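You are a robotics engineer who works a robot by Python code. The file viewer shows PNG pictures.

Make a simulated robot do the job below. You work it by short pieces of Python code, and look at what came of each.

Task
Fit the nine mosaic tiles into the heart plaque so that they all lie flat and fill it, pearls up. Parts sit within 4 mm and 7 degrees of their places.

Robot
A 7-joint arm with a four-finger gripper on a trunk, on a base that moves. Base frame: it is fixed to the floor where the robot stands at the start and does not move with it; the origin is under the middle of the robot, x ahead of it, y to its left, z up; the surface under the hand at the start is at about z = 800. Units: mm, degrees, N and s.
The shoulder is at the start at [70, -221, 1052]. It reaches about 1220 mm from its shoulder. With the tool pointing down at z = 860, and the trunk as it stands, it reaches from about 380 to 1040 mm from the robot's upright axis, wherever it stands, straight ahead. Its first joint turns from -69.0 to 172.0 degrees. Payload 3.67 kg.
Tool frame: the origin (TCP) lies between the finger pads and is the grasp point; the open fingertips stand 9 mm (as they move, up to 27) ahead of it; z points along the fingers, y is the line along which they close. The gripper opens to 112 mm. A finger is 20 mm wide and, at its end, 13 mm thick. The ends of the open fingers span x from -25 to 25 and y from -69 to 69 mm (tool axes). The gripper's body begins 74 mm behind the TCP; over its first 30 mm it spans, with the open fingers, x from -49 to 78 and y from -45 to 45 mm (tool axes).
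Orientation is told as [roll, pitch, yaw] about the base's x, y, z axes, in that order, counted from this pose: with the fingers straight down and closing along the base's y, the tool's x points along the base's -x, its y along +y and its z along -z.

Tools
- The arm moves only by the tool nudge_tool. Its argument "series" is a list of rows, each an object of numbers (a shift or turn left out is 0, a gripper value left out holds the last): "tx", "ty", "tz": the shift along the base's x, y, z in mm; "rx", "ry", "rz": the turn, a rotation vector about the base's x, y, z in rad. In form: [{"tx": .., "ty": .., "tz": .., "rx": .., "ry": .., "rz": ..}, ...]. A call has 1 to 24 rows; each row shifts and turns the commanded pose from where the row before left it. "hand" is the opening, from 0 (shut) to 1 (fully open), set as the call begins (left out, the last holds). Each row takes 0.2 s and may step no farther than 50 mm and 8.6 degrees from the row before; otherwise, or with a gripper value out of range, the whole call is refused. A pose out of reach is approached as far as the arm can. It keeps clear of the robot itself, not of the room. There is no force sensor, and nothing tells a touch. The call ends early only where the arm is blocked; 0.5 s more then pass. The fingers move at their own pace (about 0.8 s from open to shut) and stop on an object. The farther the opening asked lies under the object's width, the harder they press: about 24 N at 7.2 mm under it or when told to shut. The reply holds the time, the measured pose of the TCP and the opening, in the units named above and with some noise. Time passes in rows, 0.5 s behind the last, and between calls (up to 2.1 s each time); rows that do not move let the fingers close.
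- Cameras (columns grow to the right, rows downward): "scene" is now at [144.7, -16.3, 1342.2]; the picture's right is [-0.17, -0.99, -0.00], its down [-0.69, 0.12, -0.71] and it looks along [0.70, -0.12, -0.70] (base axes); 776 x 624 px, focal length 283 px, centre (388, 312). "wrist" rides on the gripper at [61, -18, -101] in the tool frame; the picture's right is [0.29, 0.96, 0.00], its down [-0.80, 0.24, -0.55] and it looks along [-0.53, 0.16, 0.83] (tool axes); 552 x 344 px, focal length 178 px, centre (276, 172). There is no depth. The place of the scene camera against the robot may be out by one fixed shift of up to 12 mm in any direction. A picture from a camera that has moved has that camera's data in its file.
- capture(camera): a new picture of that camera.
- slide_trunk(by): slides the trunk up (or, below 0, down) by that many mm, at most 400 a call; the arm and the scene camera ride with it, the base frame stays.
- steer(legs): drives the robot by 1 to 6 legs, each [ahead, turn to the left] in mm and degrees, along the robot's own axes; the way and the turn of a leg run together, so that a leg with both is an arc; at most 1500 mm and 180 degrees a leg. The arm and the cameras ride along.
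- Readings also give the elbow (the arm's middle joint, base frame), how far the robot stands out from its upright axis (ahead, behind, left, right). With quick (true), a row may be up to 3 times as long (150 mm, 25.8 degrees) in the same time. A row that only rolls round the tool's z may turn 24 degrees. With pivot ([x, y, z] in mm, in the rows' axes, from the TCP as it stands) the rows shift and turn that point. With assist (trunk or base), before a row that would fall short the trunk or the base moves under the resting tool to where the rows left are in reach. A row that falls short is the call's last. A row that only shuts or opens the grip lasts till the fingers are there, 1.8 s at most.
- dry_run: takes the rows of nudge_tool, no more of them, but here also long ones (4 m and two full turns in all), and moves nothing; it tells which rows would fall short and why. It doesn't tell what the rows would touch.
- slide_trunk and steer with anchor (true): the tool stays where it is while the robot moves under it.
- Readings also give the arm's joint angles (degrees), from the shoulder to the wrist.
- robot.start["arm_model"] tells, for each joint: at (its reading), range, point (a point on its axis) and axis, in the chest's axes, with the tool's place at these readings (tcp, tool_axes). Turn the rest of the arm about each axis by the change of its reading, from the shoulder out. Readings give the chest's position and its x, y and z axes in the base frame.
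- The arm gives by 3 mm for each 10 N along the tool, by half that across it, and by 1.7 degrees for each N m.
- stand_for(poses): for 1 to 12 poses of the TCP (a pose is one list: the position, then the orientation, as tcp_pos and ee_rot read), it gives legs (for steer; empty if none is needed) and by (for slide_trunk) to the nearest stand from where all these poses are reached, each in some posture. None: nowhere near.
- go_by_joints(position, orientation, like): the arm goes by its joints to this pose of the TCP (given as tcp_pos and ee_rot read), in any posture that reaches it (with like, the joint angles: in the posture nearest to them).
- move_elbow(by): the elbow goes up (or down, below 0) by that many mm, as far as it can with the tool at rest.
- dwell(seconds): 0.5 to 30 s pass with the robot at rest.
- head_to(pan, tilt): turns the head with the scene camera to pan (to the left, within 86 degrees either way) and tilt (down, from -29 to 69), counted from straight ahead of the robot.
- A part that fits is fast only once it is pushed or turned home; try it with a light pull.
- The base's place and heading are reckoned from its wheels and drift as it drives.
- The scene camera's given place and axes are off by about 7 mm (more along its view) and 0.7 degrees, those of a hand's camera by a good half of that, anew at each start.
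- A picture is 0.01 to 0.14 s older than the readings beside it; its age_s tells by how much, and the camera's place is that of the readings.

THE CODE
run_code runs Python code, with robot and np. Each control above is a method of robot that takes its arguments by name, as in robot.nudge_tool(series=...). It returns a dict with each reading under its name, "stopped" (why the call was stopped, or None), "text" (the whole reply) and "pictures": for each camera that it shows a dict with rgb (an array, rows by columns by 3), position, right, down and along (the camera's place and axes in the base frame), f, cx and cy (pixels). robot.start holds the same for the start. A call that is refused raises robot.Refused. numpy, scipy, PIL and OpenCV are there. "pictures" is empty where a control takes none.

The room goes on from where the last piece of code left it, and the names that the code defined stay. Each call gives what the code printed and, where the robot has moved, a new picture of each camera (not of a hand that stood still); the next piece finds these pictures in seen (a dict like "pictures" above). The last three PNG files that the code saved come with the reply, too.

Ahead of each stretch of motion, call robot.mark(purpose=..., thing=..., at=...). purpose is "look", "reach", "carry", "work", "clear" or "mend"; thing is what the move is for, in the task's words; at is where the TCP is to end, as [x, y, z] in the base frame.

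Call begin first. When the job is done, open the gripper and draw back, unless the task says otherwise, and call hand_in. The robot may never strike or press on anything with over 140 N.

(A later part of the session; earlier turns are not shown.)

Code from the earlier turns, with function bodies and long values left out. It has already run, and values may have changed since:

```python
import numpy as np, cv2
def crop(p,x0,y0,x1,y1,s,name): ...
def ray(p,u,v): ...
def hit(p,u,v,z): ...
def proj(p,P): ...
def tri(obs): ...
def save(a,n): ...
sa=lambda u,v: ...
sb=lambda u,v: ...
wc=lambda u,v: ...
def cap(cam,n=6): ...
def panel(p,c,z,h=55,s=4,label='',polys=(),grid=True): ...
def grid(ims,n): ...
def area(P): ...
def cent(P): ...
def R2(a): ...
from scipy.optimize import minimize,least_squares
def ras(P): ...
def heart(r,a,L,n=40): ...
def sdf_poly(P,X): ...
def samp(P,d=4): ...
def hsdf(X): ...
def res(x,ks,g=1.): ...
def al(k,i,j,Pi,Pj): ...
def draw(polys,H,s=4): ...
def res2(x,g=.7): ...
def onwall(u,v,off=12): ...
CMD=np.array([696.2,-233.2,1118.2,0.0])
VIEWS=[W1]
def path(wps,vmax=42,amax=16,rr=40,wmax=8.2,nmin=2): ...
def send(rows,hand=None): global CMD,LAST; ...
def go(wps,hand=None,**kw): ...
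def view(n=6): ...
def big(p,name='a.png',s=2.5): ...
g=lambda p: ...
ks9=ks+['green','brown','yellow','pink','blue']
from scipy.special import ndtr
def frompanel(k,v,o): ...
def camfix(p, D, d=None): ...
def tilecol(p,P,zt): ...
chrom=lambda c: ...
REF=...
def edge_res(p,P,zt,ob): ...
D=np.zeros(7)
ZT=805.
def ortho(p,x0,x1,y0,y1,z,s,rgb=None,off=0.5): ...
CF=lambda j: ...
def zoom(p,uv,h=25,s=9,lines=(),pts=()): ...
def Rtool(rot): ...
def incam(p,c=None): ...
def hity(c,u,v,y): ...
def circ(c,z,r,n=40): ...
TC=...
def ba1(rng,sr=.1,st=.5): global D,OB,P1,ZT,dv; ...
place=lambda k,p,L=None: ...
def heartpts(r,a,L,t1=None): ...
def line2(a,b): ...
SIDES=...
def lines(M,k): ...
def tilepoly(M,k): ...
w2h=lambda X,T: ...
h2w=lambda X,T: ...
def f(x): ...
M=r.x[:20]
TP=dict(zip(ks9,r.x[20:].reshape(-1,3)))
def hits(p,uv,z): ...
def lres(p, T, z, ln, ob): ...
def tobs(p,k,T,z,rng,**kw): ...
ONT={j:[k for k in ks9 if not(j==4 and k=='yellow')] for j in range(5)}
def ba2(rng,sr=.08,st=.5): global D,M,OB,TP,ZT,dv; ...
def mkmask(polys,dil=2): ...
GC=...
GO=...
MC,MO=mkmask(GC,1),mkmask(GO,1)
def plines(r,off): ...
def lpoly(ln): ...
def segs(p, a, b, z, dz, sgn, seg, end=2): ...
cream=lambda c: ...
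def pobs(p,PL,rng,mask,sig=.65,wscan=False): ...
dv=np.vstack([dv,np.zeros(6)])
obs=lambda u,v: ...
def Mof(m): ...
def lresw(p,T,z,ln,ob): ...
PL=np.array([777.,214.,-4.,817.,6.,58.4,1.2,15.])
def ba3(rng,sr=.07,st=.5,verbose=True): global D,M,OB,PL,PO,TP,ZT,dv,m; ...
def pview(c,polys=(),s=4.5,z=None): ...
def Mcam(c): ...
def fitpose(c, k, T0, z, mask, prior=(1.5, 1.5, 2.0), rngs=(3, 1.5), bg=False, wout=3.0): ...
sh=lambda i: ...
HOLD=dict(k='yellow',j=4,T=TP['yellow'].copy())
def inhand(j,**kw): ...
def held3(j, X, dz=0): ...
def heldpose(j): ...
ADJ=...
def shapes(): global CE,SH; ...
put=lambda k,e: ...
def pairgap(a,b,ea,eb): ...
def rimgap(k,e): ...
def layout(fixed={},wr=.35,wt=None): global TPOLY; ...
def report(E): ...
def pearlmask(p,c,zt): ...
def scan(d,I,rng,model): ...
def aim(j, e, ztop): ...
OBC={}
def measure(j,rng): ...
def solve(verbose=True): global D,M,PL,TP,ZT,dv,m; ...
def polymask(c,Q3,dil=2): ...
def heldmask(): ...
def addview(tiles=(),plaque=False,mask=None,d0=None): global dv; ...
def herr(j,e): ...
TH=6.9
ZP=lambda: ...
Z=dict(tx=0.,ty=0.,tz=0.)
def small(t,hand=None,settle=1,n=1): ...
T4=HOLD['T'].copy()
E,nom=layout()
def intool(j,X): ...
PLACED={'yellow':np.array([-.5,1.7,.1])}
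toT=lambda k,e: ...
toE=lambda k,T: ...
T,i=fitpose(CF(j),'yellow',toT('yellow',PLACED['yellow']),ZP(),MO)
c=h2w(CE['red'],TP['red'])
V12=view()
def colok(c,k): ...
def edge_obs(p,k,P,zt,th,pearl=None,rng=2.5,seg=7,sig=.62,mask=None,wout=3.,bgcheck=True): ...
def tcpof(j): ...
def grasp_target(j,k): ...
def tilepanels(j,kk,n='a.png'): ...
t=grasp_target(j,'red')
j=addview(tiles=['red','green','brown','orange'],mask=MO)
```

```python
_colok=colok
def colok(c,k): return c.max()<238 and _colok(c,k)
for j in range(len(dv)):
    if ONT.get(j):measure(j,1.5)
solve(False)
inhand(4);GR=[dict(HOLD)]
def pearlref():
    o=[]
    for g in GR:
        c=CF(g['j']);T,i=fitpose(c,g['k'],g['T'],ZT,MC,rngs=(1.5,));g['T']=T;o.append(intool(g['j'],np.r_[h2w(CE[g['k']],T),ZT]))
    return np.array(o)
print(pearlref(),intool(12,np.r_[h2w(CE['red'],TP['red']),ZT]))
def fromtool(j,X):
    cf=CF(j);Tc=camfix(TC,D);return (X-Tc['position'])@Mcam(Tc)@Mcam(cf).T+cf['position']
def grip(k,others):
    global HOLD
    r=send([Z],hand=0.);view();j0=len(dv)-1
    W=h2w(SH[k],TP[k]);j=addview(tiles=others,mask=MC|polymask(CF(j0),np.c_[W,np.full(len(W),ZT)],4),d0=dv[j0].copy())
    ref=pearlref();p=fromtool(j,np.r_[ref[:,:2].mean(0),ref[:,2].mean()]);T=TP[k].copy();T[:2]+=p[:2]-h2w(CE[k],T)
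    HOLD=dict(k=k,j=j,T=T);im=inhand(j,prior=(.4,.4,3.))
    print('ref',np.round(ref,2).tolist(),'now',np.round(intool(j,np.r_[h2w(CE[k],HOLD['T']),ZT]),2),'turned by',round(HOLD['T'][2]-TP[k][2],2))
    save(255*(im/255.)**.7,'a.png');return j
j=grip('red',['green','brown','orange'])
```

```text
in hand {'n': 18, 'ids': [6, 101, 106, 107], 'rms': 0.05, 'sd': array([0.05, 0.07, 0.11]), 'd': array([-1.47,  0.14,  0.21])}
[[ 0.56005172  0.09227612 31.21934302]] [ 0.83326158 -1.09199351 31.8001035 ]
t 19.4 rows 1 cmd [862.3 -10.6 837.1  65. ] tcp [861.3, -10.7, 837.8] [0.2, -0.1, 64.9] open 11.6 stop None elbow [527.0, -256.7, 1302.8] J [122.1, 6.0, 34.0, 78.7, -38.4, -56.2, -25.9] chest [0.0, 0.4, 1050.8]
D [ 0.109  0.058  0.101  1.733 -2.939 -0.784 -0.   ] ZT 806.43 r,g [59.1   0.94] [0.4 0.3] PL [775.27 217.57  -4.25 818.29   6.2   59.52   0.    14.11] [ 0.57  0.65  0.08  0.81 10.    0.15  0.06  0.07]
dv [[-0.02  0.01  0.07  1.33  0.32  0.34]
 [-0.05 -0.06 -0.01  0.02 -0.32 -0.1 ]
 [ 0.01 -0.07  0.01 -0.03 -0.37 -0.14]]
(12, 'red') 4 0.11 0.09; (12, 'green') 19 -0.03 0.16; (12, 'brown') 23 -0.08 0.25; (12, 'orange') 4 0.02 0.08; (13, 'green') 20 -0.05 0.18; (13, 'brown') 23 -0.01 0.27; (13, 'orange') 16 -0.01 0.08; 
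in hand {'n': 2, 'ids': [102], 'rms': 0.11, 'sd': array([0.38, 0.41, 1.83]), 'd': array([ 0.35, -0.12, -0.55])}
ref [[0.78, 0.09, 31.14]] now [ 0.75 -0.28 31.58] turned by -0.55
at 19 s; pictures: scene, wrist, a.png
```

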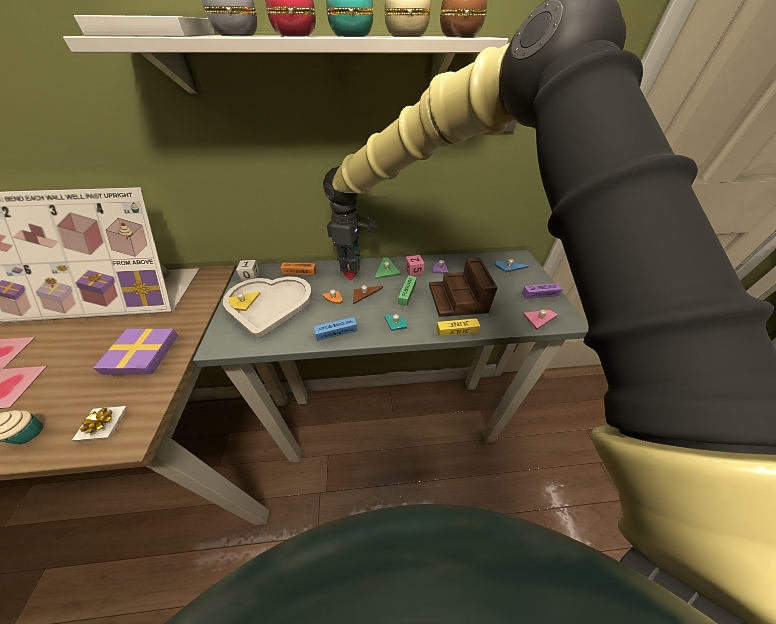

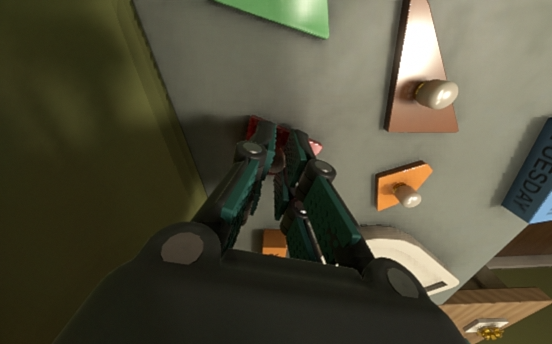

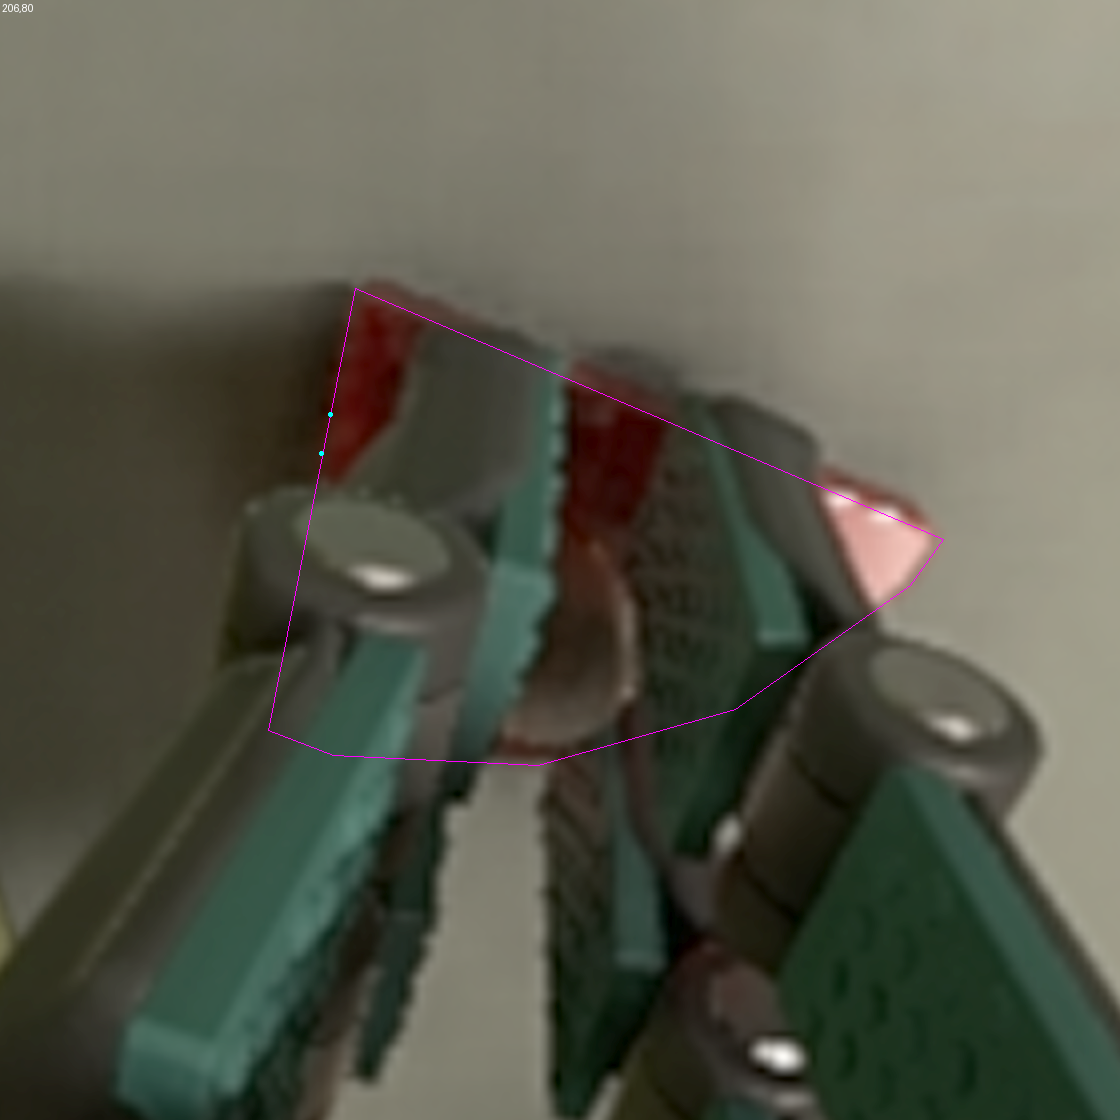

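```python
for (j,k),o in OBC.items():
    if k in('brown','green','red') and j in(5,11,12,13):
        r=lres(CF(j),TP[k],ZT,lines(M,k),o);print(j,k,{int(i):np.round(r[o[:,0]==i],1).tolist() for i in set(o[:,0])})
MC0,MO0=mkmask(GC,0),mkmask(GO,0)
def fine_obs(p,k,T,z,mask,rng=1.5,seg=4,sig=.62):
    P,ids=tilepoly(M,k);W=h2w(P,T);pm=mask|pearlmask(p,h2w(CE[k],T),z);UV=proj(p,np.c_[W,np.full(len(W),z)]);out=[]
    for i in range(len(W)):
        for Mi,n,w,U,Vv,d in segs(p,W[i],W[(i+1)%len(W)],z,TH,1,seg,end=2.5):
            w=max(w,0);sel=(d>-2.6)&(d<w+3)&(pm[Vv,U]==0)
            # keep clear of the neighbouring edges
            for q in(i-1,i+1):
                a,b=UV[q%len(W)],UV[(q+1)%len(W)];t=(b-a)/np.linalg.norm(b-a);nn=np.array([t[1],-t[0]])
                if nn@(UV.mean(0)-a)>0:nn=-nn
                if nn@n<.8:sel&=((np.stack([U+.5,Vv+.5],1)-a)@nn<-1.)
            dd=d[sel]
            if (dd<-1).sum()<3 or (dd>w+1).sum()<3 or len(dd)<12:continue
            def mod(x):
                f1=ndtr(x/sig);f2=ndtr((x-w)/sig)
                return [(np.stack([1-f1+kk*(f1-f2),f2],1),kk) for kk in((.2,.3,.4,.5,.6,.75,.9,1.05) if w>.3 else (.5,))]
            er,d0,c,kk=scan(dd,p['rgb'][Vv[sel],U[sel]].astype(float),rng,mod);con=np.linalg.norm(c[0]-c[1])
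            if abs(d0)>rng-.06 or con<18 or np.sqrt(er)>.13*con+1 or chrom(c[0])@(REF[k]-1/3)<chrom(c[1])@(REF[k]-1/3)+.002:continue
            out.append((ids[i],*(Mi+n*d0),w))
    return np.array(out).reshape(-1,4)
def finefit(c,k,T0,z,mask,prior,y0=None):
    ce=CE[k];ln=lines(M,k);mk=lambda y:np.r_[y[:2]-R2(y[2])@ce,y[2]];y=np.r_[h2w(ce,T0),T0[2]];y0=y.copy() if y0 is None else y0
    for rng in(2,1.5,1.2):
        o=fine_obs(c,k,mk(y),z,mask,rng)
        if len(o)<2:return T0,dict(n=0,o=o)
        r=least_squares(lambda y:np.r_[lres(c,mk(y),z,ln,o)/.25,(y-y0)/prior],y,loss='soft_l1');y=r.x
    return mk(y),dict(n=len(o),ids=sorted(set(o[:,0].astype(int).tolist())),rms=round(float(np.std(r.fun[:-3])*.25),2),sd=np.round(np.sqrt(np.diag(np.linalg.inv(r.jac.T@r.jac))),2),d=np.round(y-y0,2),o=o)
def inhand(j,prior=(.35,.35,3.),keep=True):
    k=HOLD['k'];c=dict(CF(HOLD['j']));c['rgb']=VIEWS[j]['rgb'];y0=np.r_[fromtool(HOLD['j'],np.r_[PREF,intool(HOLD['j'],np.r_[h2w(CE[k],HOLD['T']),ZT])[2]])[:2],HOLD['T'][2]]
    T0=np.r_[y0[:2]-R2(y0[2])@CE[k],y0[2]];T,i=finefit(c,k,T0,ZT,MC0,prior,y0)
    print('in hand',sh(i),'tool xy',np.round(intool(HOLD['j'],np.r_[h2w(CE[k],T),ZT]),2),'turned',round(T[2]-TP[k][2],2))
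    if keep:HOLD['T']=T
    W=h2w(SH[k],T);return 255*(zoom(c,(276,150),h=60,s=8,lines=[proj(c,np.c_[np.vstack([W,W[:1]]),np.full(len(W)+1,ZT)])],pts=i['o'][:,1:3])/255.)**.7
PREF=pearlref()[0,:2]
save(inhand(13),'a.png')
```

```text
5 red {3: [-0.1], 4: [0.1, -0.0], 5: [-0.1, -0.1], 101: [-0.1, -0.1, -0.0, 0.0, -0.1], 102: [0.0, -0.1, -0.0]}
5 green {105: [0.0, 0.2, -0.0, 0.0, -0.0, -0.1], 100: [-0.1, 0.1, -0.1, -0.2, 0.0, -0.0, 0.0, 0.1, -0.0, 0.1], 103: [0.0, 0.0, 0.1]}
5 brown {105: [-0.1, -0.1, 0.0], 100: [-0.0, -0.1, -0.1]}
11 red {4: [0.0], 101: [0.0, 0.0, 0.0, 0.0, -0.1, -0.0]}
11 green {100: [0.1, 0.2, 0.1, -0.1], 103: [0.1, 0.1, -0.0, 0.0, -0.0, -0.0, -0.1, -0.1, 0.0, 0.0, 0.0, 0.0, 0.0, 0.0, -0.1, -0.1, 0.0, -0.1]}
11 brown {105: [0.1, 0.0, 0.0, -0.1, -0.1, 0.1, 0.1, 0.1, 0.0, -0.1], 100: [-0.9], 9: [-0.6]}
12 red {3: [0.2], 101: [0.0, 0.1, 0.1]}
12 green {100: [0.0, -0.1, 0.0, 0.0, -0.1], 103: [-0.2, -0.2, 0.1, 0.1, 0.2, 0.1, 0.2, 0.1, 0.0, -0.1, -0.2, -0.4, -0.0, 0.1]}
12 brown {105: [-0.1, -0.2, -0.1, 0.1, 0.0, 0.0, 0.0, -0.1, -0.1], 100: [-0.4, -0.3, -0.4, -0.4, 0.0, 0.2, 0.2, 0.1, 0.0], 9: [-0.0, 0.1, 0.4, -0.5, -0.5]}
13 green {100: [0.1, -0.0, -0.1, 0.0, -0.1], 103: [-0.0, -0.3, -0.3, 0.1, 0.0, 0.1, 0.1, 0.2, 0.0, -0.0, -0.1, -0.5, -0.3, -0.0, 0.0]}
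13 brown {105: [-0.0, -0.2, -0.1, 0.1, 0.1, 0.0, 0.0, -0.0, -0.1], 100: [-0.6, -0.2, 0.4, 0.3, 0.2, 0.3, 0.2, -0.0], 9: [0.0, 0.2, 0.3, -0.5, -0.4, -0.0]}
in hand {'n': 13, 'ids': [3, 5, 101, 102], 'rms': 0.21, 'sd': array([0.11, 0.1 , 0.23]), 'd': array([ 0.17, -0.04,  1.02])} tool xy [ 0.72 -0.1  31.58] turned 0.47
at 19 s; pictures: a.png
```

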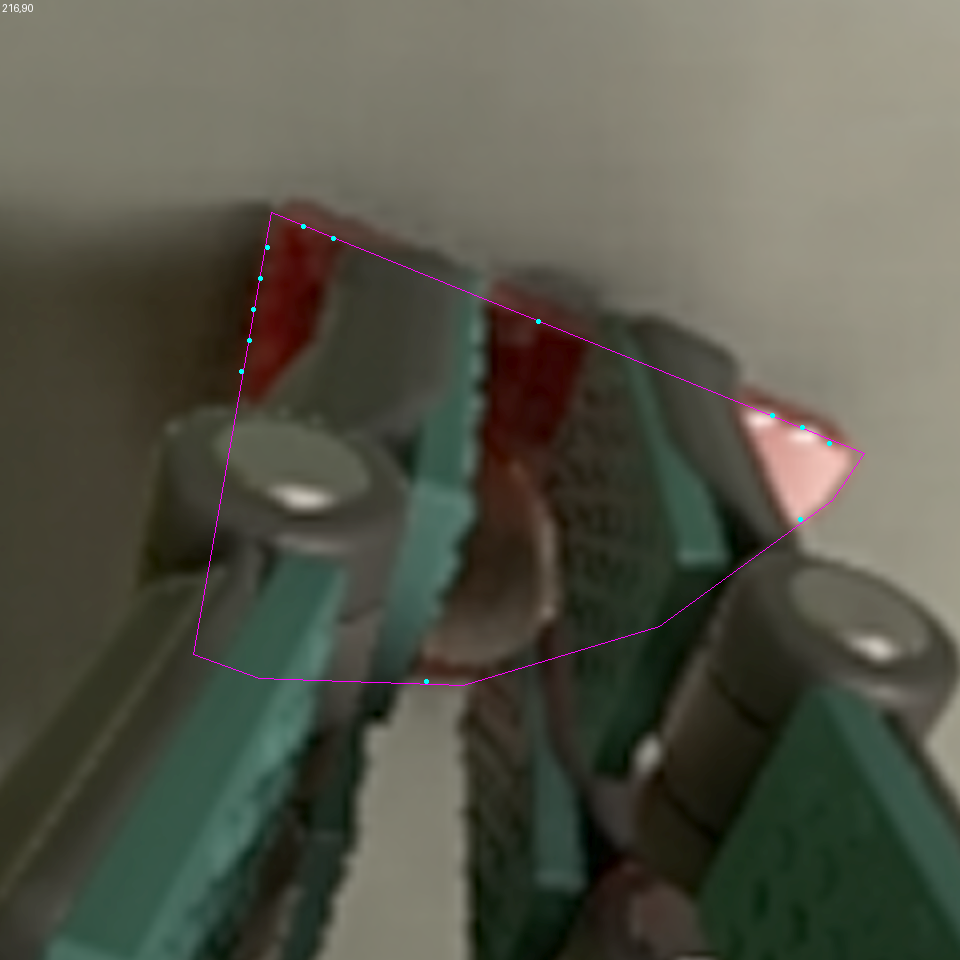

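```python
for j in(11,12,13):
    if (j,'brown') in OBC:o=OBC[j,'brown'];OBC[j,'brown']=o[o[:,0]==105]
solve(False)
ORDER=['yellow','red','teal','orange','purple','green','brown','blue','pink']
TIGHT=dict(red=.8,teal=1,orange=.45,purple=.45,green=.45,brown=.45,blue=1,pink=1.2,yellow=.5)
from scipy.special import logsumexp
def layout(fixed):
    global TPOLY
    shapes();TPOLY={k:tilepoly(M,k) for k in ks9};fr=[k for k in ks9 if k not in fixed];nom={k:np.r_[CE[k]*(PL[5]/M[0]-1),0] for k in ks9}
    def gaps(x):
        E={**fixed,**dict(zip(fr,x.reshape(-1,3)))}
        return np.concatenate([pairgap(a,b,E[a],E[b])/TIGHT[max(a,b,key=ORDER.index)] for a,b in ADJ if a in fr or b in fr]+[rimgap(k,E[k])/(.45 if k in('teal','blue') else .22) for k in fr if k!='pink'])
    x0=np.ravel([nom[k] for k in fr]);r=minimize(lambda x:logsumexp(-gaps(x)*3)/3+.002*np.sum((x-x0)**2),x0,method='BFGS')
    return {**fixed,**dict(zip(fr,r.x.reshape(-1,3)))},nom
def gapsof(k,e):
    g={}
    for a,b in ADJ:
        if k in(a,b):
            o=b if a==k else a
            if o in PLACED:g[o]=pairgap(k,o,e,PLACED[o])
    if k!='pink':g['rim']=rimgap(k,e)
    return g
gs=lambda k,e:{a:np.round([b.min(),b.max()],2).tolist() for a,b in gapsof(k,e).items()}
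def insertion(k,ef):
    f=lambda e:logsumexp(-np.r_[np.concatenate(list(gapsof(k,e).values())),1.4]*4)/4+.02*np.sum((e[:2]-ef[:2])**2)+.1*(e[2]-ef[2])**2
    return minimize(f,ef,method='BFGS').x
ZOFF=1.2
ZP=lambda:PL[3]+ZOFF
def prism(k,e): W=h2w(put(k,e),PL[:3]);return np.vstack([np.c_[W,np.full(len(W),z)] for z in(ZP(),ZP()-TH)])
def freeids(k):
    ids=[]
    for i in SIDES[k]:
        nb=[o for a,b in ADJ if k in(a,b) for o in[b if a==k else a] if i in SIDES[o] and SIDES[o][i]!=SIDES[k][i]]
        if any(o not in PLACED for o in nb):ids.append(100+i)
    return ids
def pearlsmask(c):
    mk=np.zeros((344,552),np.uint8)
    for k,e in PLACED.items():mk|=pearlmask(c,h2w(CE[k]+e[:2],PL[:3]),ZP())
    return mk
def measure_placed(j,base,prior=(.5,.5,.7),update=True):
    c=CF(j);pm=pearlsmask(c);tm={k:polymask(c,prism(k,e),1) for k,e in PLACED.items()}
    for k in list(PLACED):
        mk=base|pm
        for o in PLACED:
            if o!=k:mk=mk|tm[o]
        ln=lines(M,k);e0=PLACED[k].copy();e=e0.copy();fi=freeids(k)
        for rng in(2.5,1.5):
            o=tobs(c,k,toT(k,e),ZP(),rng,mask=mk,bgcheck=True,seg=6);o=o[np.isin(o[:,0],fi)]
            if len(o)<3:break
            r=least_squares(lambda e:np.r_[lres(c,toT(k,e),ZP(),ln,o)/.3,(e-e0)/prior],e,loss='soft_l1');e=r.x
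        if len(o)>=3:
            print('  placed',k,np.round(e,2),'change',np.round(e-e0,2),'n',len(o),sorted(set(o[:,0].astype(int).tolist())),'rms',round(np.std(r.fun[:-3])*.3,2))
            if update:PLACED[k]=e
def plaque_view(base):
    view();c=camfix(VIEWS[-1],D);mk=base|pearlsmask(c)
    for k,e in PLACED.items():mk=mk|polymask(c,prism(k,e),2)
    return addview(plaque=True,mask=mk)
def show(j,extra=(),n='a.png'):
    save(255*(pview(CF(j),[(h2w(put(k,e),PL[:3]),(0,255,255)) for k,e in PLACED.items()]+list(extra),z=ZP())/255.)**.8,n)
def assess(measure=True):
    global E,EI,CUR
    k=HOLD['k'];j=plaque_view(MC|heldmask())
    if measure:measure_placed(j,MC|heldmask())
    inhand(HOLD['j']);Tg=HOLD['T'].copy();E,nom=layout(PLACED);EI=insertion(k,E[k]);c1=herr(j,E[k])
    im=inhand(j);c2=herr(j,E[k]);save(im,'b.png');HOLD['T']=np.r_[(h2w(CE[k],Tg)+h2w(CE[k],HOLD['T']))/2-R2((Tg[2]+HOLD['T'][2])/2)@CE[k],(Tg[2]+HOLD['T'][2])/2];CUR=(c1+c2)/2
    print('now',np.round(CUR,2),gs(k,CUR));print('insert',np.round(EI,2),gs(k,EI));print('final',np.round(E[k],2),gs(k,E[k]))
    show(j,[(h2w(put(k,CUR),PL[:3]),(255,255,255))]);return j
E,nom=layout(PLACED);print('yellow vs nominal',PLACED['yellow']-nom['yellow'],rimgap('yellow',PLACED['yellow']))
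measure_placed(10,MO,prior=(1.5,1.5,1.5));E,nom=layout(PLACED);report(E)
inhand(13);EI=insertion('red',E['red']);t=aim(13,EI,PL[3]+TH+4.5);print(t,gs('red',EI))
robot.mark(purpose='carry',thing='red mosaic tile',at=[t[0],t[1],850])
def hop(t,zc=905,back=0,hand=None,settle=1,**kw):
    a=CMD.copy();rows=path([(a[0]-back,a[1],zc,a[3]),(t[0],t[1],zc,t[3]),t],**{'rr':45,**kw})+[Z]*settle
    for i in range(0,len(rows),24):r=send(rows[i:i+24],hand)
    return r
r=hop(t,zc=905,back=4,vmax=40,amax=13)
j=assess()
```

```text
yellow vs nominal [ 0.02028046  1.27915431 -0.12944919] [-0.38794221 -0.42434358 -0.25889065 -0.31053635 -0.13263915 -0.15774481]
  placed yellow [-0.4   1.5   0.07] change [-0.15 -0.54  0.2 ] n 11 [101, 107] rms 0.07
teal|red [1.3 1.3]; teal|yellow [1.2 1.2]; teal|pink [1.5 1.7]; teal|orange [1.8 1.9]; teal|green [2.2 2.3]; red|yellow [1.1 1.2]; yellow|pink [2.  2.1]; yellow|blue [1.2 1.2]; pink|blue [1.6 1.5]; pink|green [2.  1.8]; pink|brown [2.1 2.1]; blue|brown [2.1 2.1]; brown|green [0.9 0.9]; green|purple [0.9 0.9]; green|orange [0.9 1. ]; orange|purple [1.1 1. ]
rim {'yellow': 0.03, 'teal': 0.68, 'red': 0.43, 'orange': 0.57, 'purple': 0.56, 'green': 0.56, 'brown': 0.47, 'blue': 0.56}
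in hand {'n': 14, 'ids': [3, 5, 6, 101, 102], 'rms': 0.27, 'sd': array([0.1 , 0.1 , 0.23]), 'd': array([ 0.09, -0.23, -0.1 ])} tool xy [ 0.92 -0.1  31.23] turned 0.46
[804.35371728 284.54696418 860.06748299  15.39003129] {'yellow': [0.86, 1.04], 'rim': [1.0, 1.93]}
t 22.6 rows 14 cmd [804.4 284.5 860.1  15.4] tcp [806.0, 285.5, 859.6] [0.1, 0.0, 15.1] open 11.6 stop None elbow [511.7, -44.3, 1266.2] J [119.6, -17.2, 40.8, 62.2, -30.7, -63.4, 35.2] chest [0.7, 0.8, 1050.8]
D [ 0.058  0.057  0.128  1.512 -3.174 -0.939 -0.001] ZT 806.61 r,g [58.86  0.7 ] [0.36 0.28] PL [775.52 217.39  -4.26 818.24   6.2   59.64  -0.    14.13] [ 0.52  0.56  0.09  0.8  10.    0.14  0.06  0.07]
dv [[-0.01 -0.02 -0.02 -0.01 -0.39 -0.28]
 [ 0.03 -0.01 -0.03  0.02 -0.38 -0.29]
 [ 0.   -0.06 -0.2  -0.62 -0.24 -1.07]]
(13, 'green') 20 -0.03 0.18; (13, 'brown') 9 -0.01 0.1; (13, 'orange') 16 -0.02 0.08; (14, 0) 29 0.01 0.09; (14, 1) 43 -0.0 0.08; 
  placed yellow [-0.17  1.84 -0.09] change [ 0.23  0.34 -0.16] n 15 [101, 107] rms 0.08
in hand {'n': 14, 'ids': [3, 5, 6, 101, 102], 'rms': 0.27, 'sd': array([0.1 , 0.1 , 0.23]), 'd': array([ 0.35, -0.37,  0.  ])} tool xy [ 0.94 -0.4  31.24] turned 0.51
red offset [ 2.05  0.82 -0.28] wanted [0.35 1.15 0.  ] top above rim 11.15
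in hand {'n': 9, 'ids': [5, 101, 102], 'rms': 0.38, 'sd': array([0.13, 0.18, 0.38]), 'd': array([0.21, 0.56, 0.58])} tool xy [ 0.16  0.12 31.24] turned 1.09
red offset [2.61 1.57 0.3 ] wanted [0.35 1.15 0.  ] top above rim 11.15
now [2.33 1.19 0.01] {'yellow': [2.91, 3.03], 'rim': [-1.31, 0.93]}
insert [ 0.46 -0.26 -0.25] {'yellow': [0.74, 0.91], 'rim': [0.86, 1.92]}
final [0.35 1.15 0.  ] {'yellow': [0.98, 1.09], 'rim': [0.41, 0.65]}
at 23 s; pictures: scene, wrist, b.png, a.png
```

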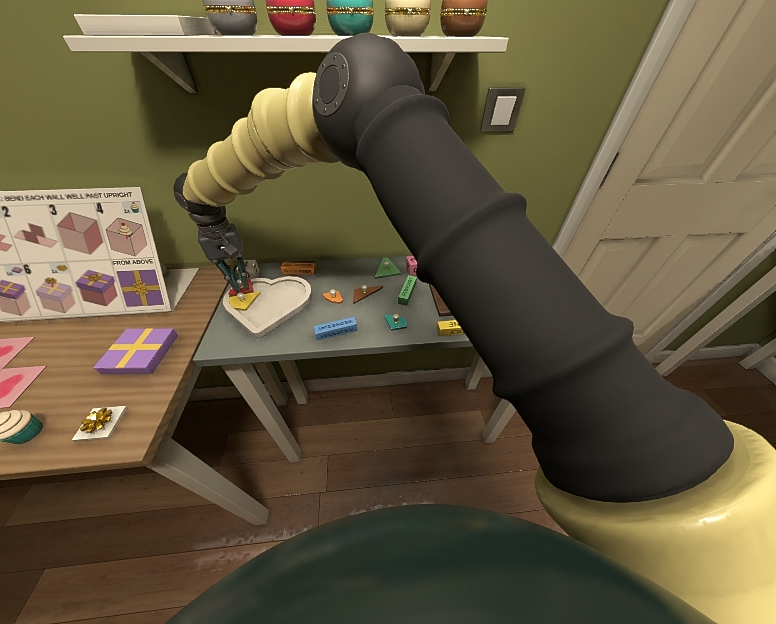

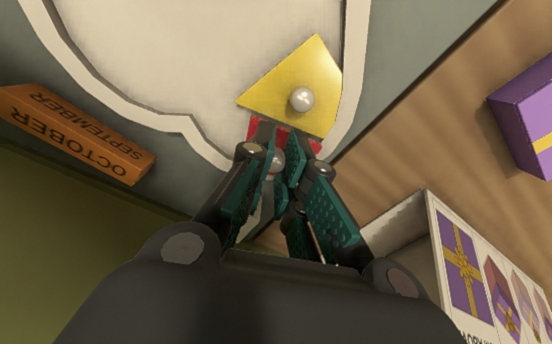

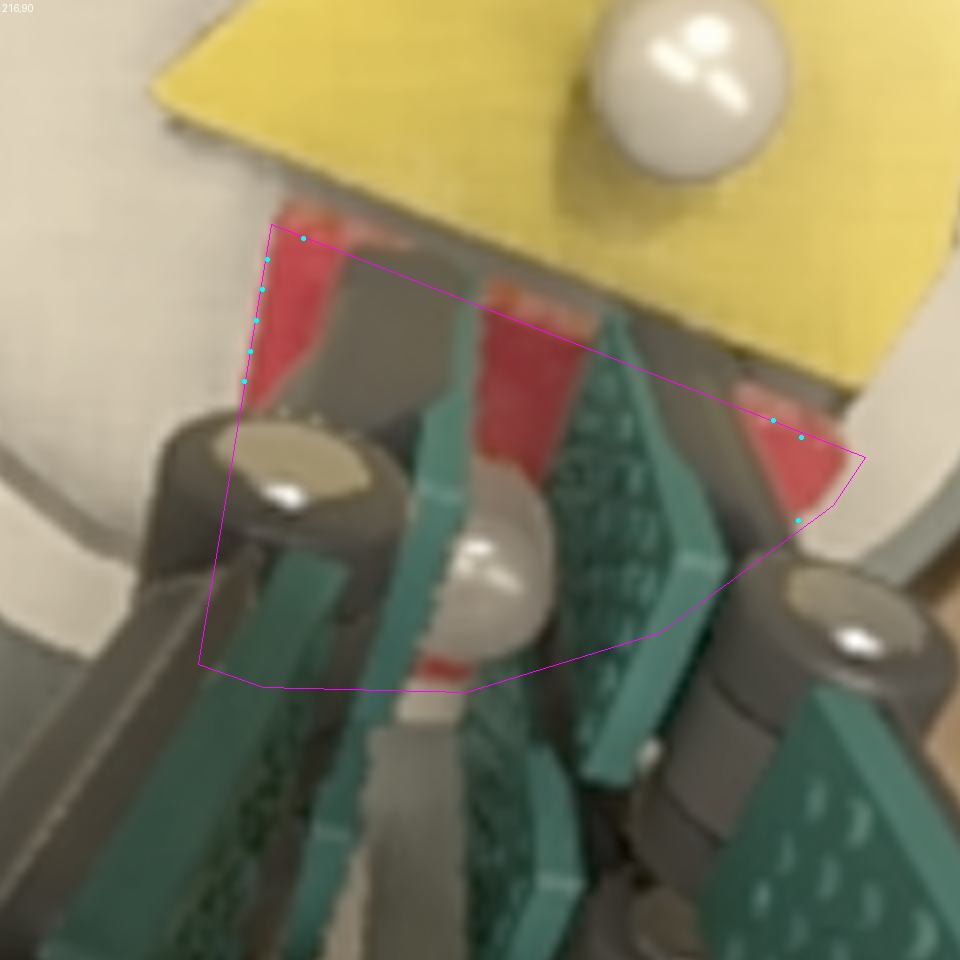

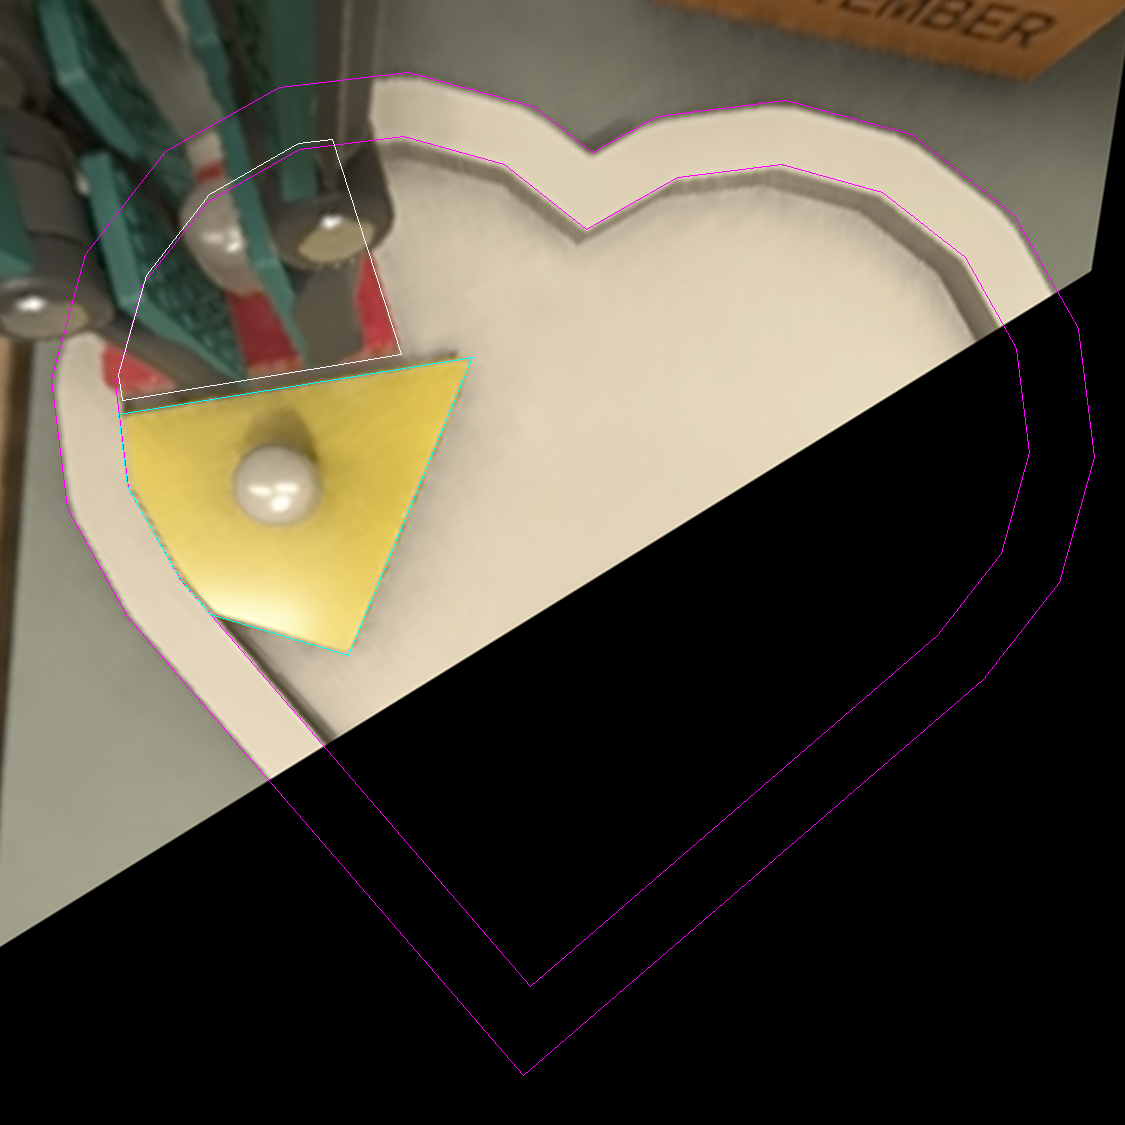

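```python
def assess(measure=True,pics=True):
    global E,EI,CUR,TOP
    k=HOLD['k'];j=plaque_view(MC|heldmask())
    if measure:measure_placed(j,MC|heldmask())
    inhand(HOLD['j']);E,nom=layout(PLACED);EI=insertion(k,E[k]);CUR=herr(j,E[k]);TOP=heldpose(j)[0][2]-PL[3]
    im=inhand(j,keep=False)
    print('now',np.round(CUR,2),gs(k,CUR));print('insert',np.round(EI,2),gs(k,EI));print('final',np.round(E[k],2),gs(k,E[k]));print('tool error',np.round(tcpof(j)-CMD[:3],2))
    if pics:save(im,'b.png');show(j,[(h2w(put(k,CUR),PL[:3]),(255,255,255))])
    return j
inhand(13);EI=insertion('red',E['red']);t=aim(j,EI,PL[3]+TH+2.2);print(t-CMD)
small(t);j=assess(pics=False)
```

```text
in hand {'n': 14, 'ids': [3, 5, 6, 101, 102], 'rms': 0.28, 'sd': array([0.1 , 0.1 , 0.23]), 'd': array([ 0.35, -0.35, -0.29])} tool xy [ 0.93 -0.39 31.24] turned 0.51
[-1.67626006 -0.96680099 -2.05048139  0.03054465]
t 23.2 rows 2 cmd [802.7 283.6 858.   15.4] tcp [804.5, 284.7, 858.3] [0.0, 0.0, 15.1] open 11.6 stop None elbow [508.0, -44.3, 1270.9] J [119.8, -17.1, 40.7, 62.9, -30.7, -62.9, 35.4] chest [0.8, 0.9, 1050.8]
D [ 0.038  0.05   0.124  1.589 -3.271 -1.    -0.001] ZT 806.7 r,g [58.85  0.7 ] [0.36 0.28] PL [775.45 217.24  -4.24 818.4    6.2   59.63  -0.01  14.11] [ 0.47  0.49  0.08  0.8  10.    0.14  0.05  0.06]
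dv [[ 0.02 -0.01 -0.02  0.   -0.33 -0.26]
 [-0.01 -0.05 -0.19 -0.61 -0.4  -0.96]
 [ 0.01 -0.1  -0.08 -0.02  0.26 -1.05]]
(14, 0) 29 0.01 0.09; (14, 1) 43 -0.0 0.08; (15, 0) 32 -0.01 0.09; (15, 1) 44 0.0 0.08; 
  placed yellow [-0.17  1.82 -0.04] change [-0.   -0.01  0.05] n 13 [107] rms 0.1
in hand {'n': 14, 'ids': [3, 5, 6, 101, 102], 'rms': 0.28, 'sd': array([0.1 , 0.1 , 0.23]), 'd': array([ 0.28, -0.43,  0.01])} tool xy [ 1.03 -0.36 31.19] turned 0.51
red offset [-0.11 -0.55 -0.25] wanted [0.33 1.15 0.03] top above rim 9.14
in hand {'n': 13, 'ids': [5, 101, 102], 'rms': 0.13, 'sd': array([0.1 , 0.09, 0.26]), 'd': array([-0.35, -0.82,  0.48])} tool xy [ 1.65  0.05 31.18] turned 0.99
now [-0.11 -0.55 -0.25] {'yellow': [0.1, 0.33], 'rim': [1.47, 2.17]}
insert [ 0.44 -0.24 -0.2 ] {'yellow': [0.73, 0.91], 'rim': [0.86, 1.91]}
final [0.33 1.15 0.03] {'yellow': [0.98, 1.07], 'rim': [0.4, 0.65]}
tool error [0.76 1.97 0.71]
at 23 s; pictures: scene, wrist
```

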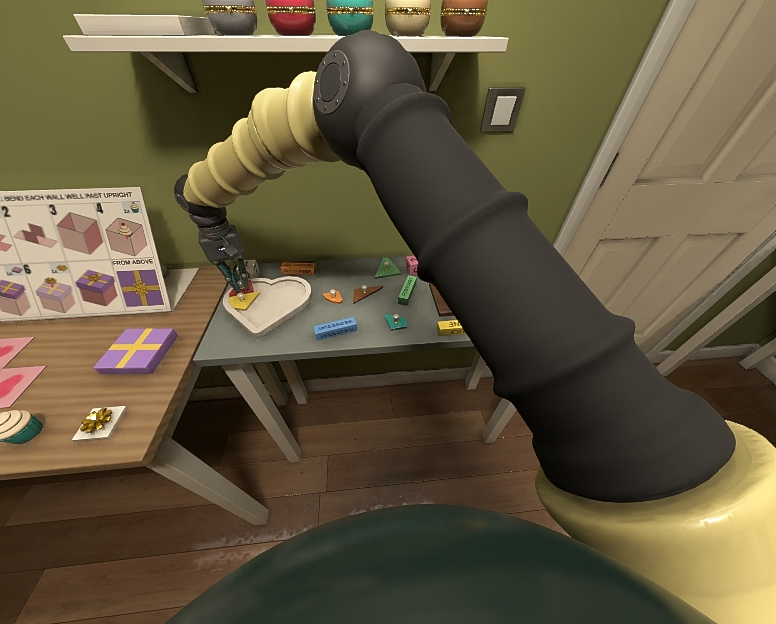

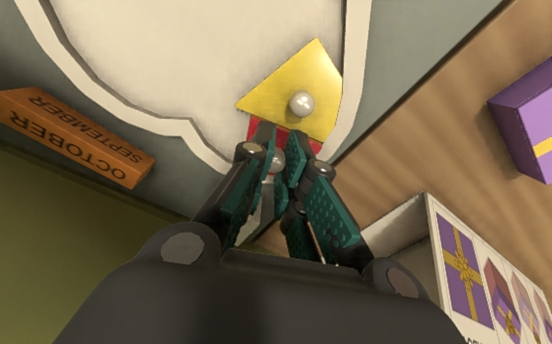

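```python
def down(t,first=.15):
    d=np.asarray(t)-CMD;rest=float(d[2]*(1-first)/2)
    return send([dict(tx=float(d[0]),ty=float(d[1]),tz=float(d[2]*first),rz=float(np.radians(d[3]))),dict(tz=rest),dict(tz=rest),Z])
t=aim(j,EI+[.15,0,.1],ZP()+.4);print(t-CMD)
down(t);j=assess()
```

```text
[ 0.72218784  0.25085322 -7.54124595  0.14373312]
t 24.3 rows 4 cmd [803.4 283.8 850.5  15.6] tcp [803.9, 284.8, 851.6] [0.3, -0.1, 15.6] open 11.6 stop None elbow [508.7, -45.5, 1267.7] J [119.4, -17.2, 40.5, 63.1, -30.8, -62.3, 35.1] chest [0.6, 0.7, 1050.8]
D [ 0.015  0.029  0.136  1.552 -3.424 -1.099 -0.001] ZT 806.75 r,g [58.85  0.7 ] [0.37 0.28] PL [775.54 217.04  -4.24 818.54   6.2   59.63  -0.03  14.1 ] [ 0.44  0.45  0.08  0.8  10.    0.13  0.05  0.06]
dv [[-0.01 -0.05 -0.16 -0.44 -0.48 -0.85]
 [-0.   -0.1  -0.06  0.14  0.19 -0.94]
 [-0.   -0.18 -0.12 -0.58  0.11 -1.13]]
(15, 0) 32 -0.01 0.08; (15, 1) 44 0.0 0.08; (16, 0) 31 0.02 0.09; (16, 1) 44 -0.01 0.08; 
  placed yellow [-0.2   1.74 -0.59] change [-0.03 -0.09 -0.55] n 15 [107] rms 0.08
in hand {'n': 14, 'ids': [3, 5, 6, 101, 102], 'rms': 0.28, 'sd': array([0.1 , 0.1 , 0.23]), 'd': array([ 0.36, -0.57, -0.02])} tool xy [ 1.12 -0.49 31.15] turned 0.5
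red offset [-0.39 -0.96  0.12] wanted [ 0.42  1.04 -0.24] top above rim 2.0
in hand {'n': 13, 'ids': [6, 101, 102], 'rms': 0.23, 'sd': array([0.09, 0.1 , 0.23]), 'd': array([ 0.78,  1.2 , -0.4 ])} tool xy [-0.66 -0.12 31.16] turned 0.11
now [-0.39 -0.96  0.12] {'yellow': [-0.52, 0.26], 'rim': [1.72, 2.7]}
insert [ 0.52 -0.47 -0.66] {'yellow': [0.87, 0.94], 'rim': [0.92, 2.01]}
final [ 0.42  1.04 -0.24] {'yellow': [0.93, 1.32], 'rim': [0.39, 0.66]}
tool error [-0.15  1.19  1.22]
at 24 s; pictures: scene, wrist, b.png, a.png
```

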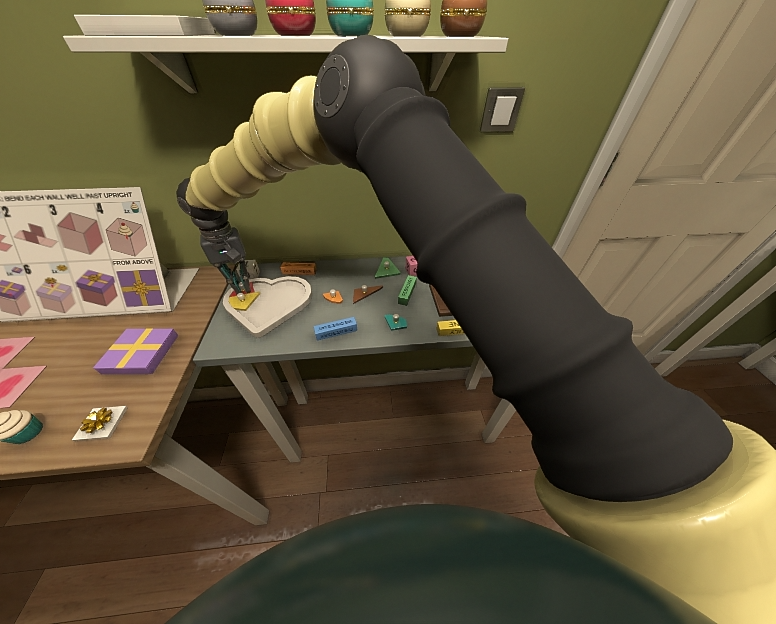

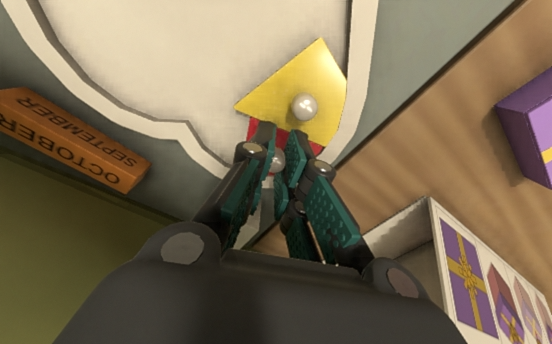

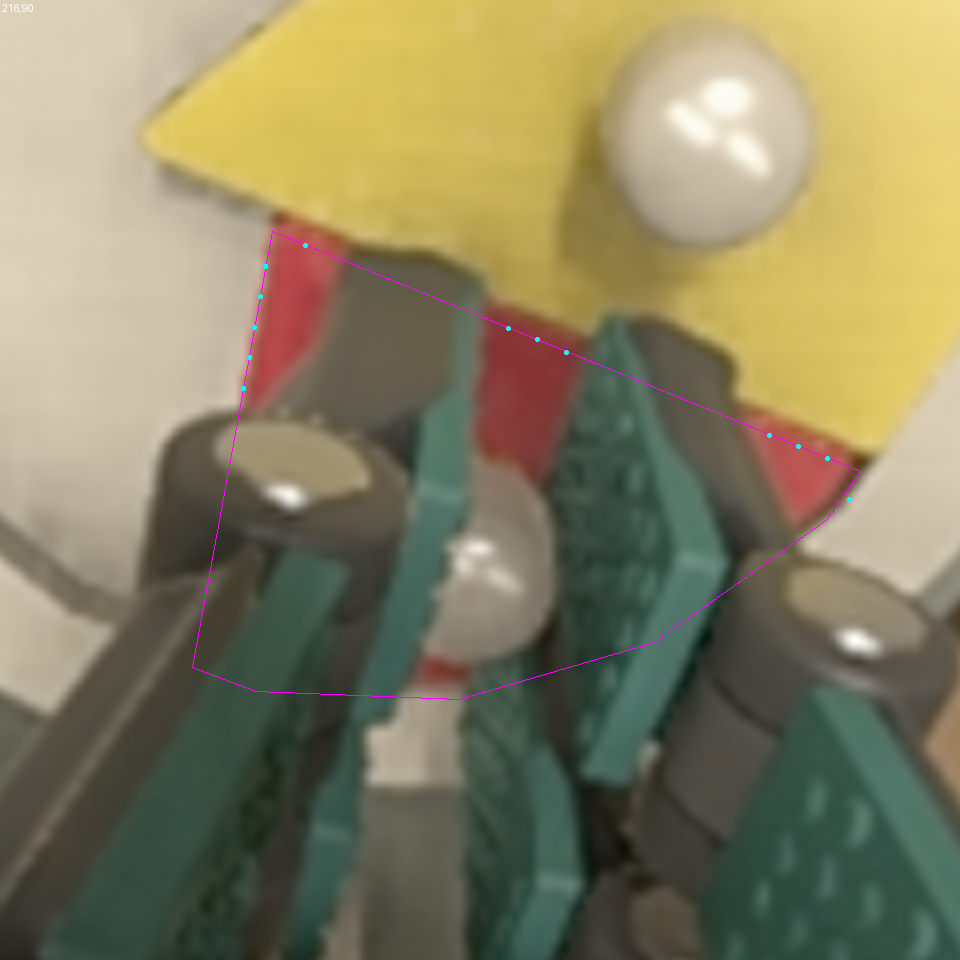

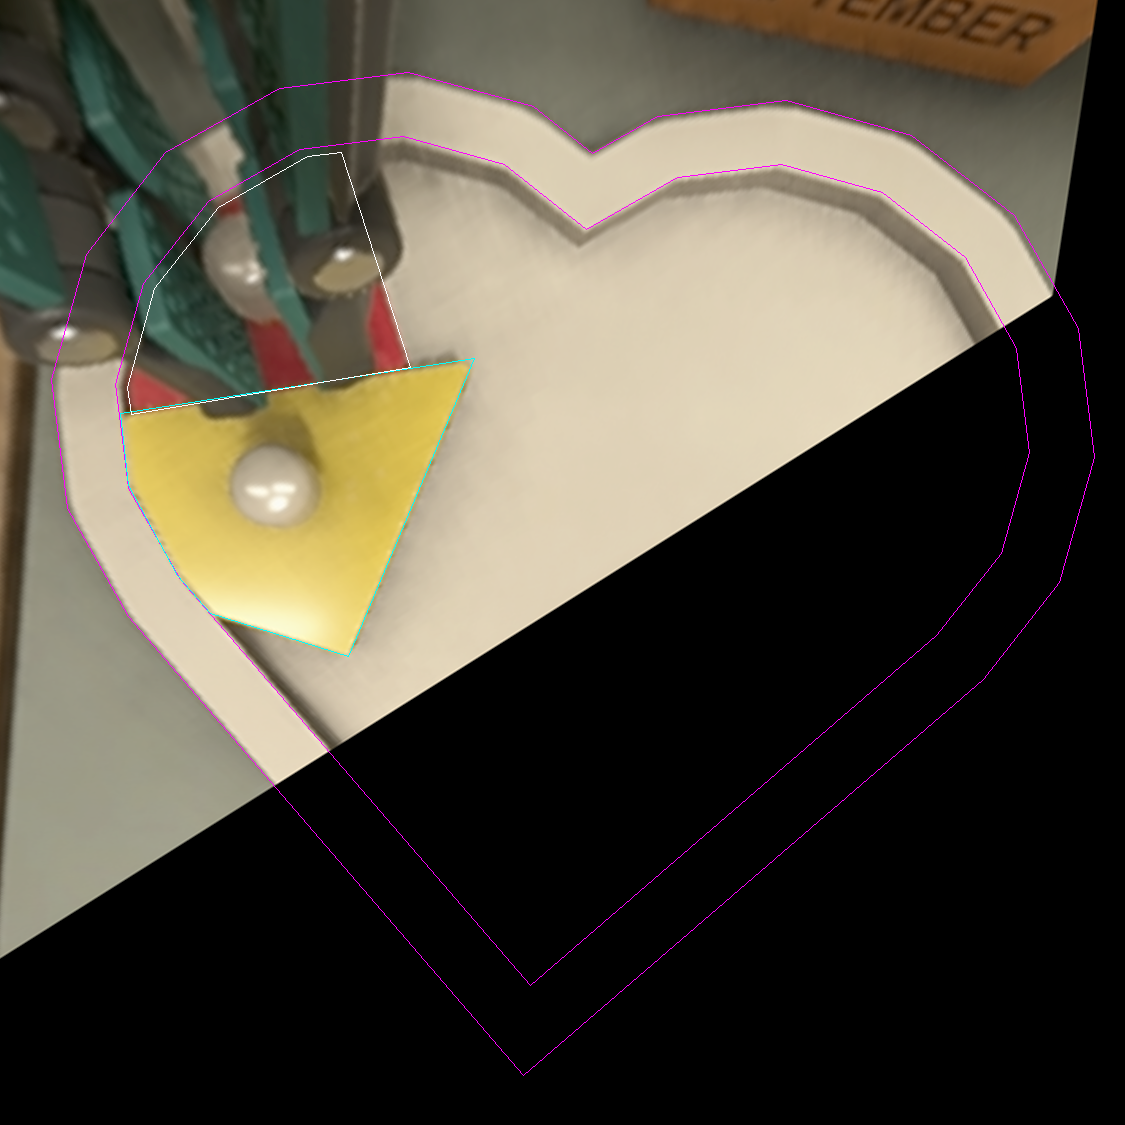

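```python
t=aim(j,E['red']+[.2,.1,.1],ZP()+.3);print(t-CMD)
small(t);j=assess()
```

```text
[ 1.16204235  2.01544797 -0.50313371 -0.26292805]
t 24.8 rows 2 cmd [804.6 285.8 850.   15.3] tcp [803.9, 284.9, 850.0] [0.0, -0.1, 15.2] open 11.6 stop None elbow [510.8, -44.8, 1264.8] J [119.3, -17.4, 40.3, 62.8, -30.6, -62.5, 35.5] chest [0.5, 0.8, 1050.8]
D [ 0.001  0.014  0.146  1.418 -3.435 -1.107 -0.001] ZT 806.74 r,g [58.87  0.69] [0.37 0.29] PL [775.72 217.04  -4.25 818.61   6.2   59.66  -0.03  14.1 ] [ 0.43  0.44  0.07  0.79 10.    0.13  0.05  0.06]
dv [[-0.   -0.09 -0.05  0.24  0.34 -0.83]
 [-0.   -0.17 -0.1  -0.46  0.25 -1.02]
 [-0.   -0.09 -0.04 -0.34 -0.74 -0.73]]
(16, 0) 31 0.01 0.09; (16, 1) 44 -0.01 0.08; (17, 0) 32 0.01 0.09; (17, 1) 44 -0.01 0.08; 
  placed yellow [-0.19  1.78 -0.58] change [0.01 0.04 0.01] n 13 [107] rms 0.11
in hand {'n': 14, 'ids': [3, 5, 6, 101, 102], 'rms': 0.29, 'sd': array([0.1 , 0.1 , 0.23]), 'd': array([ 0.51, -0.56,  0.02])} tool xy [ 1.05 -0.63 31.16] turned 0.54
red offset [-0.07  0.35 -0.3 ] wanted [ 0.43  1.05 -0.24] top above rim 2.02
in hand {'n': 16, 'ids': [3, 5, 6, 101, 102], 'rms': 0.28, 'sd': array([0.1 , 0.09, 0.2 ]), 'd': array([ 0.71,  0.56, -0.13])} tool xy [-0.05 -0.33 31.17] turned 0.42
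now [-0.07  0.35 -0.3 ] {'yellow': [0.31, 0.62], 'rim': [1.18, 1.39]}
insert [ 0.53 -0.45 -0.66] {'yellow': [0.85, 0.94], 'rim': [0.91, 2.01]}
final [ 0.43  1.05 -0.24] {'yellow': [0.93, 1.3], 'rim': [0.39, 0.66]}
tool error [-0.8   0.66  1.83]
at 25 s; pictures: scene, wrist, b.png, a.png
```

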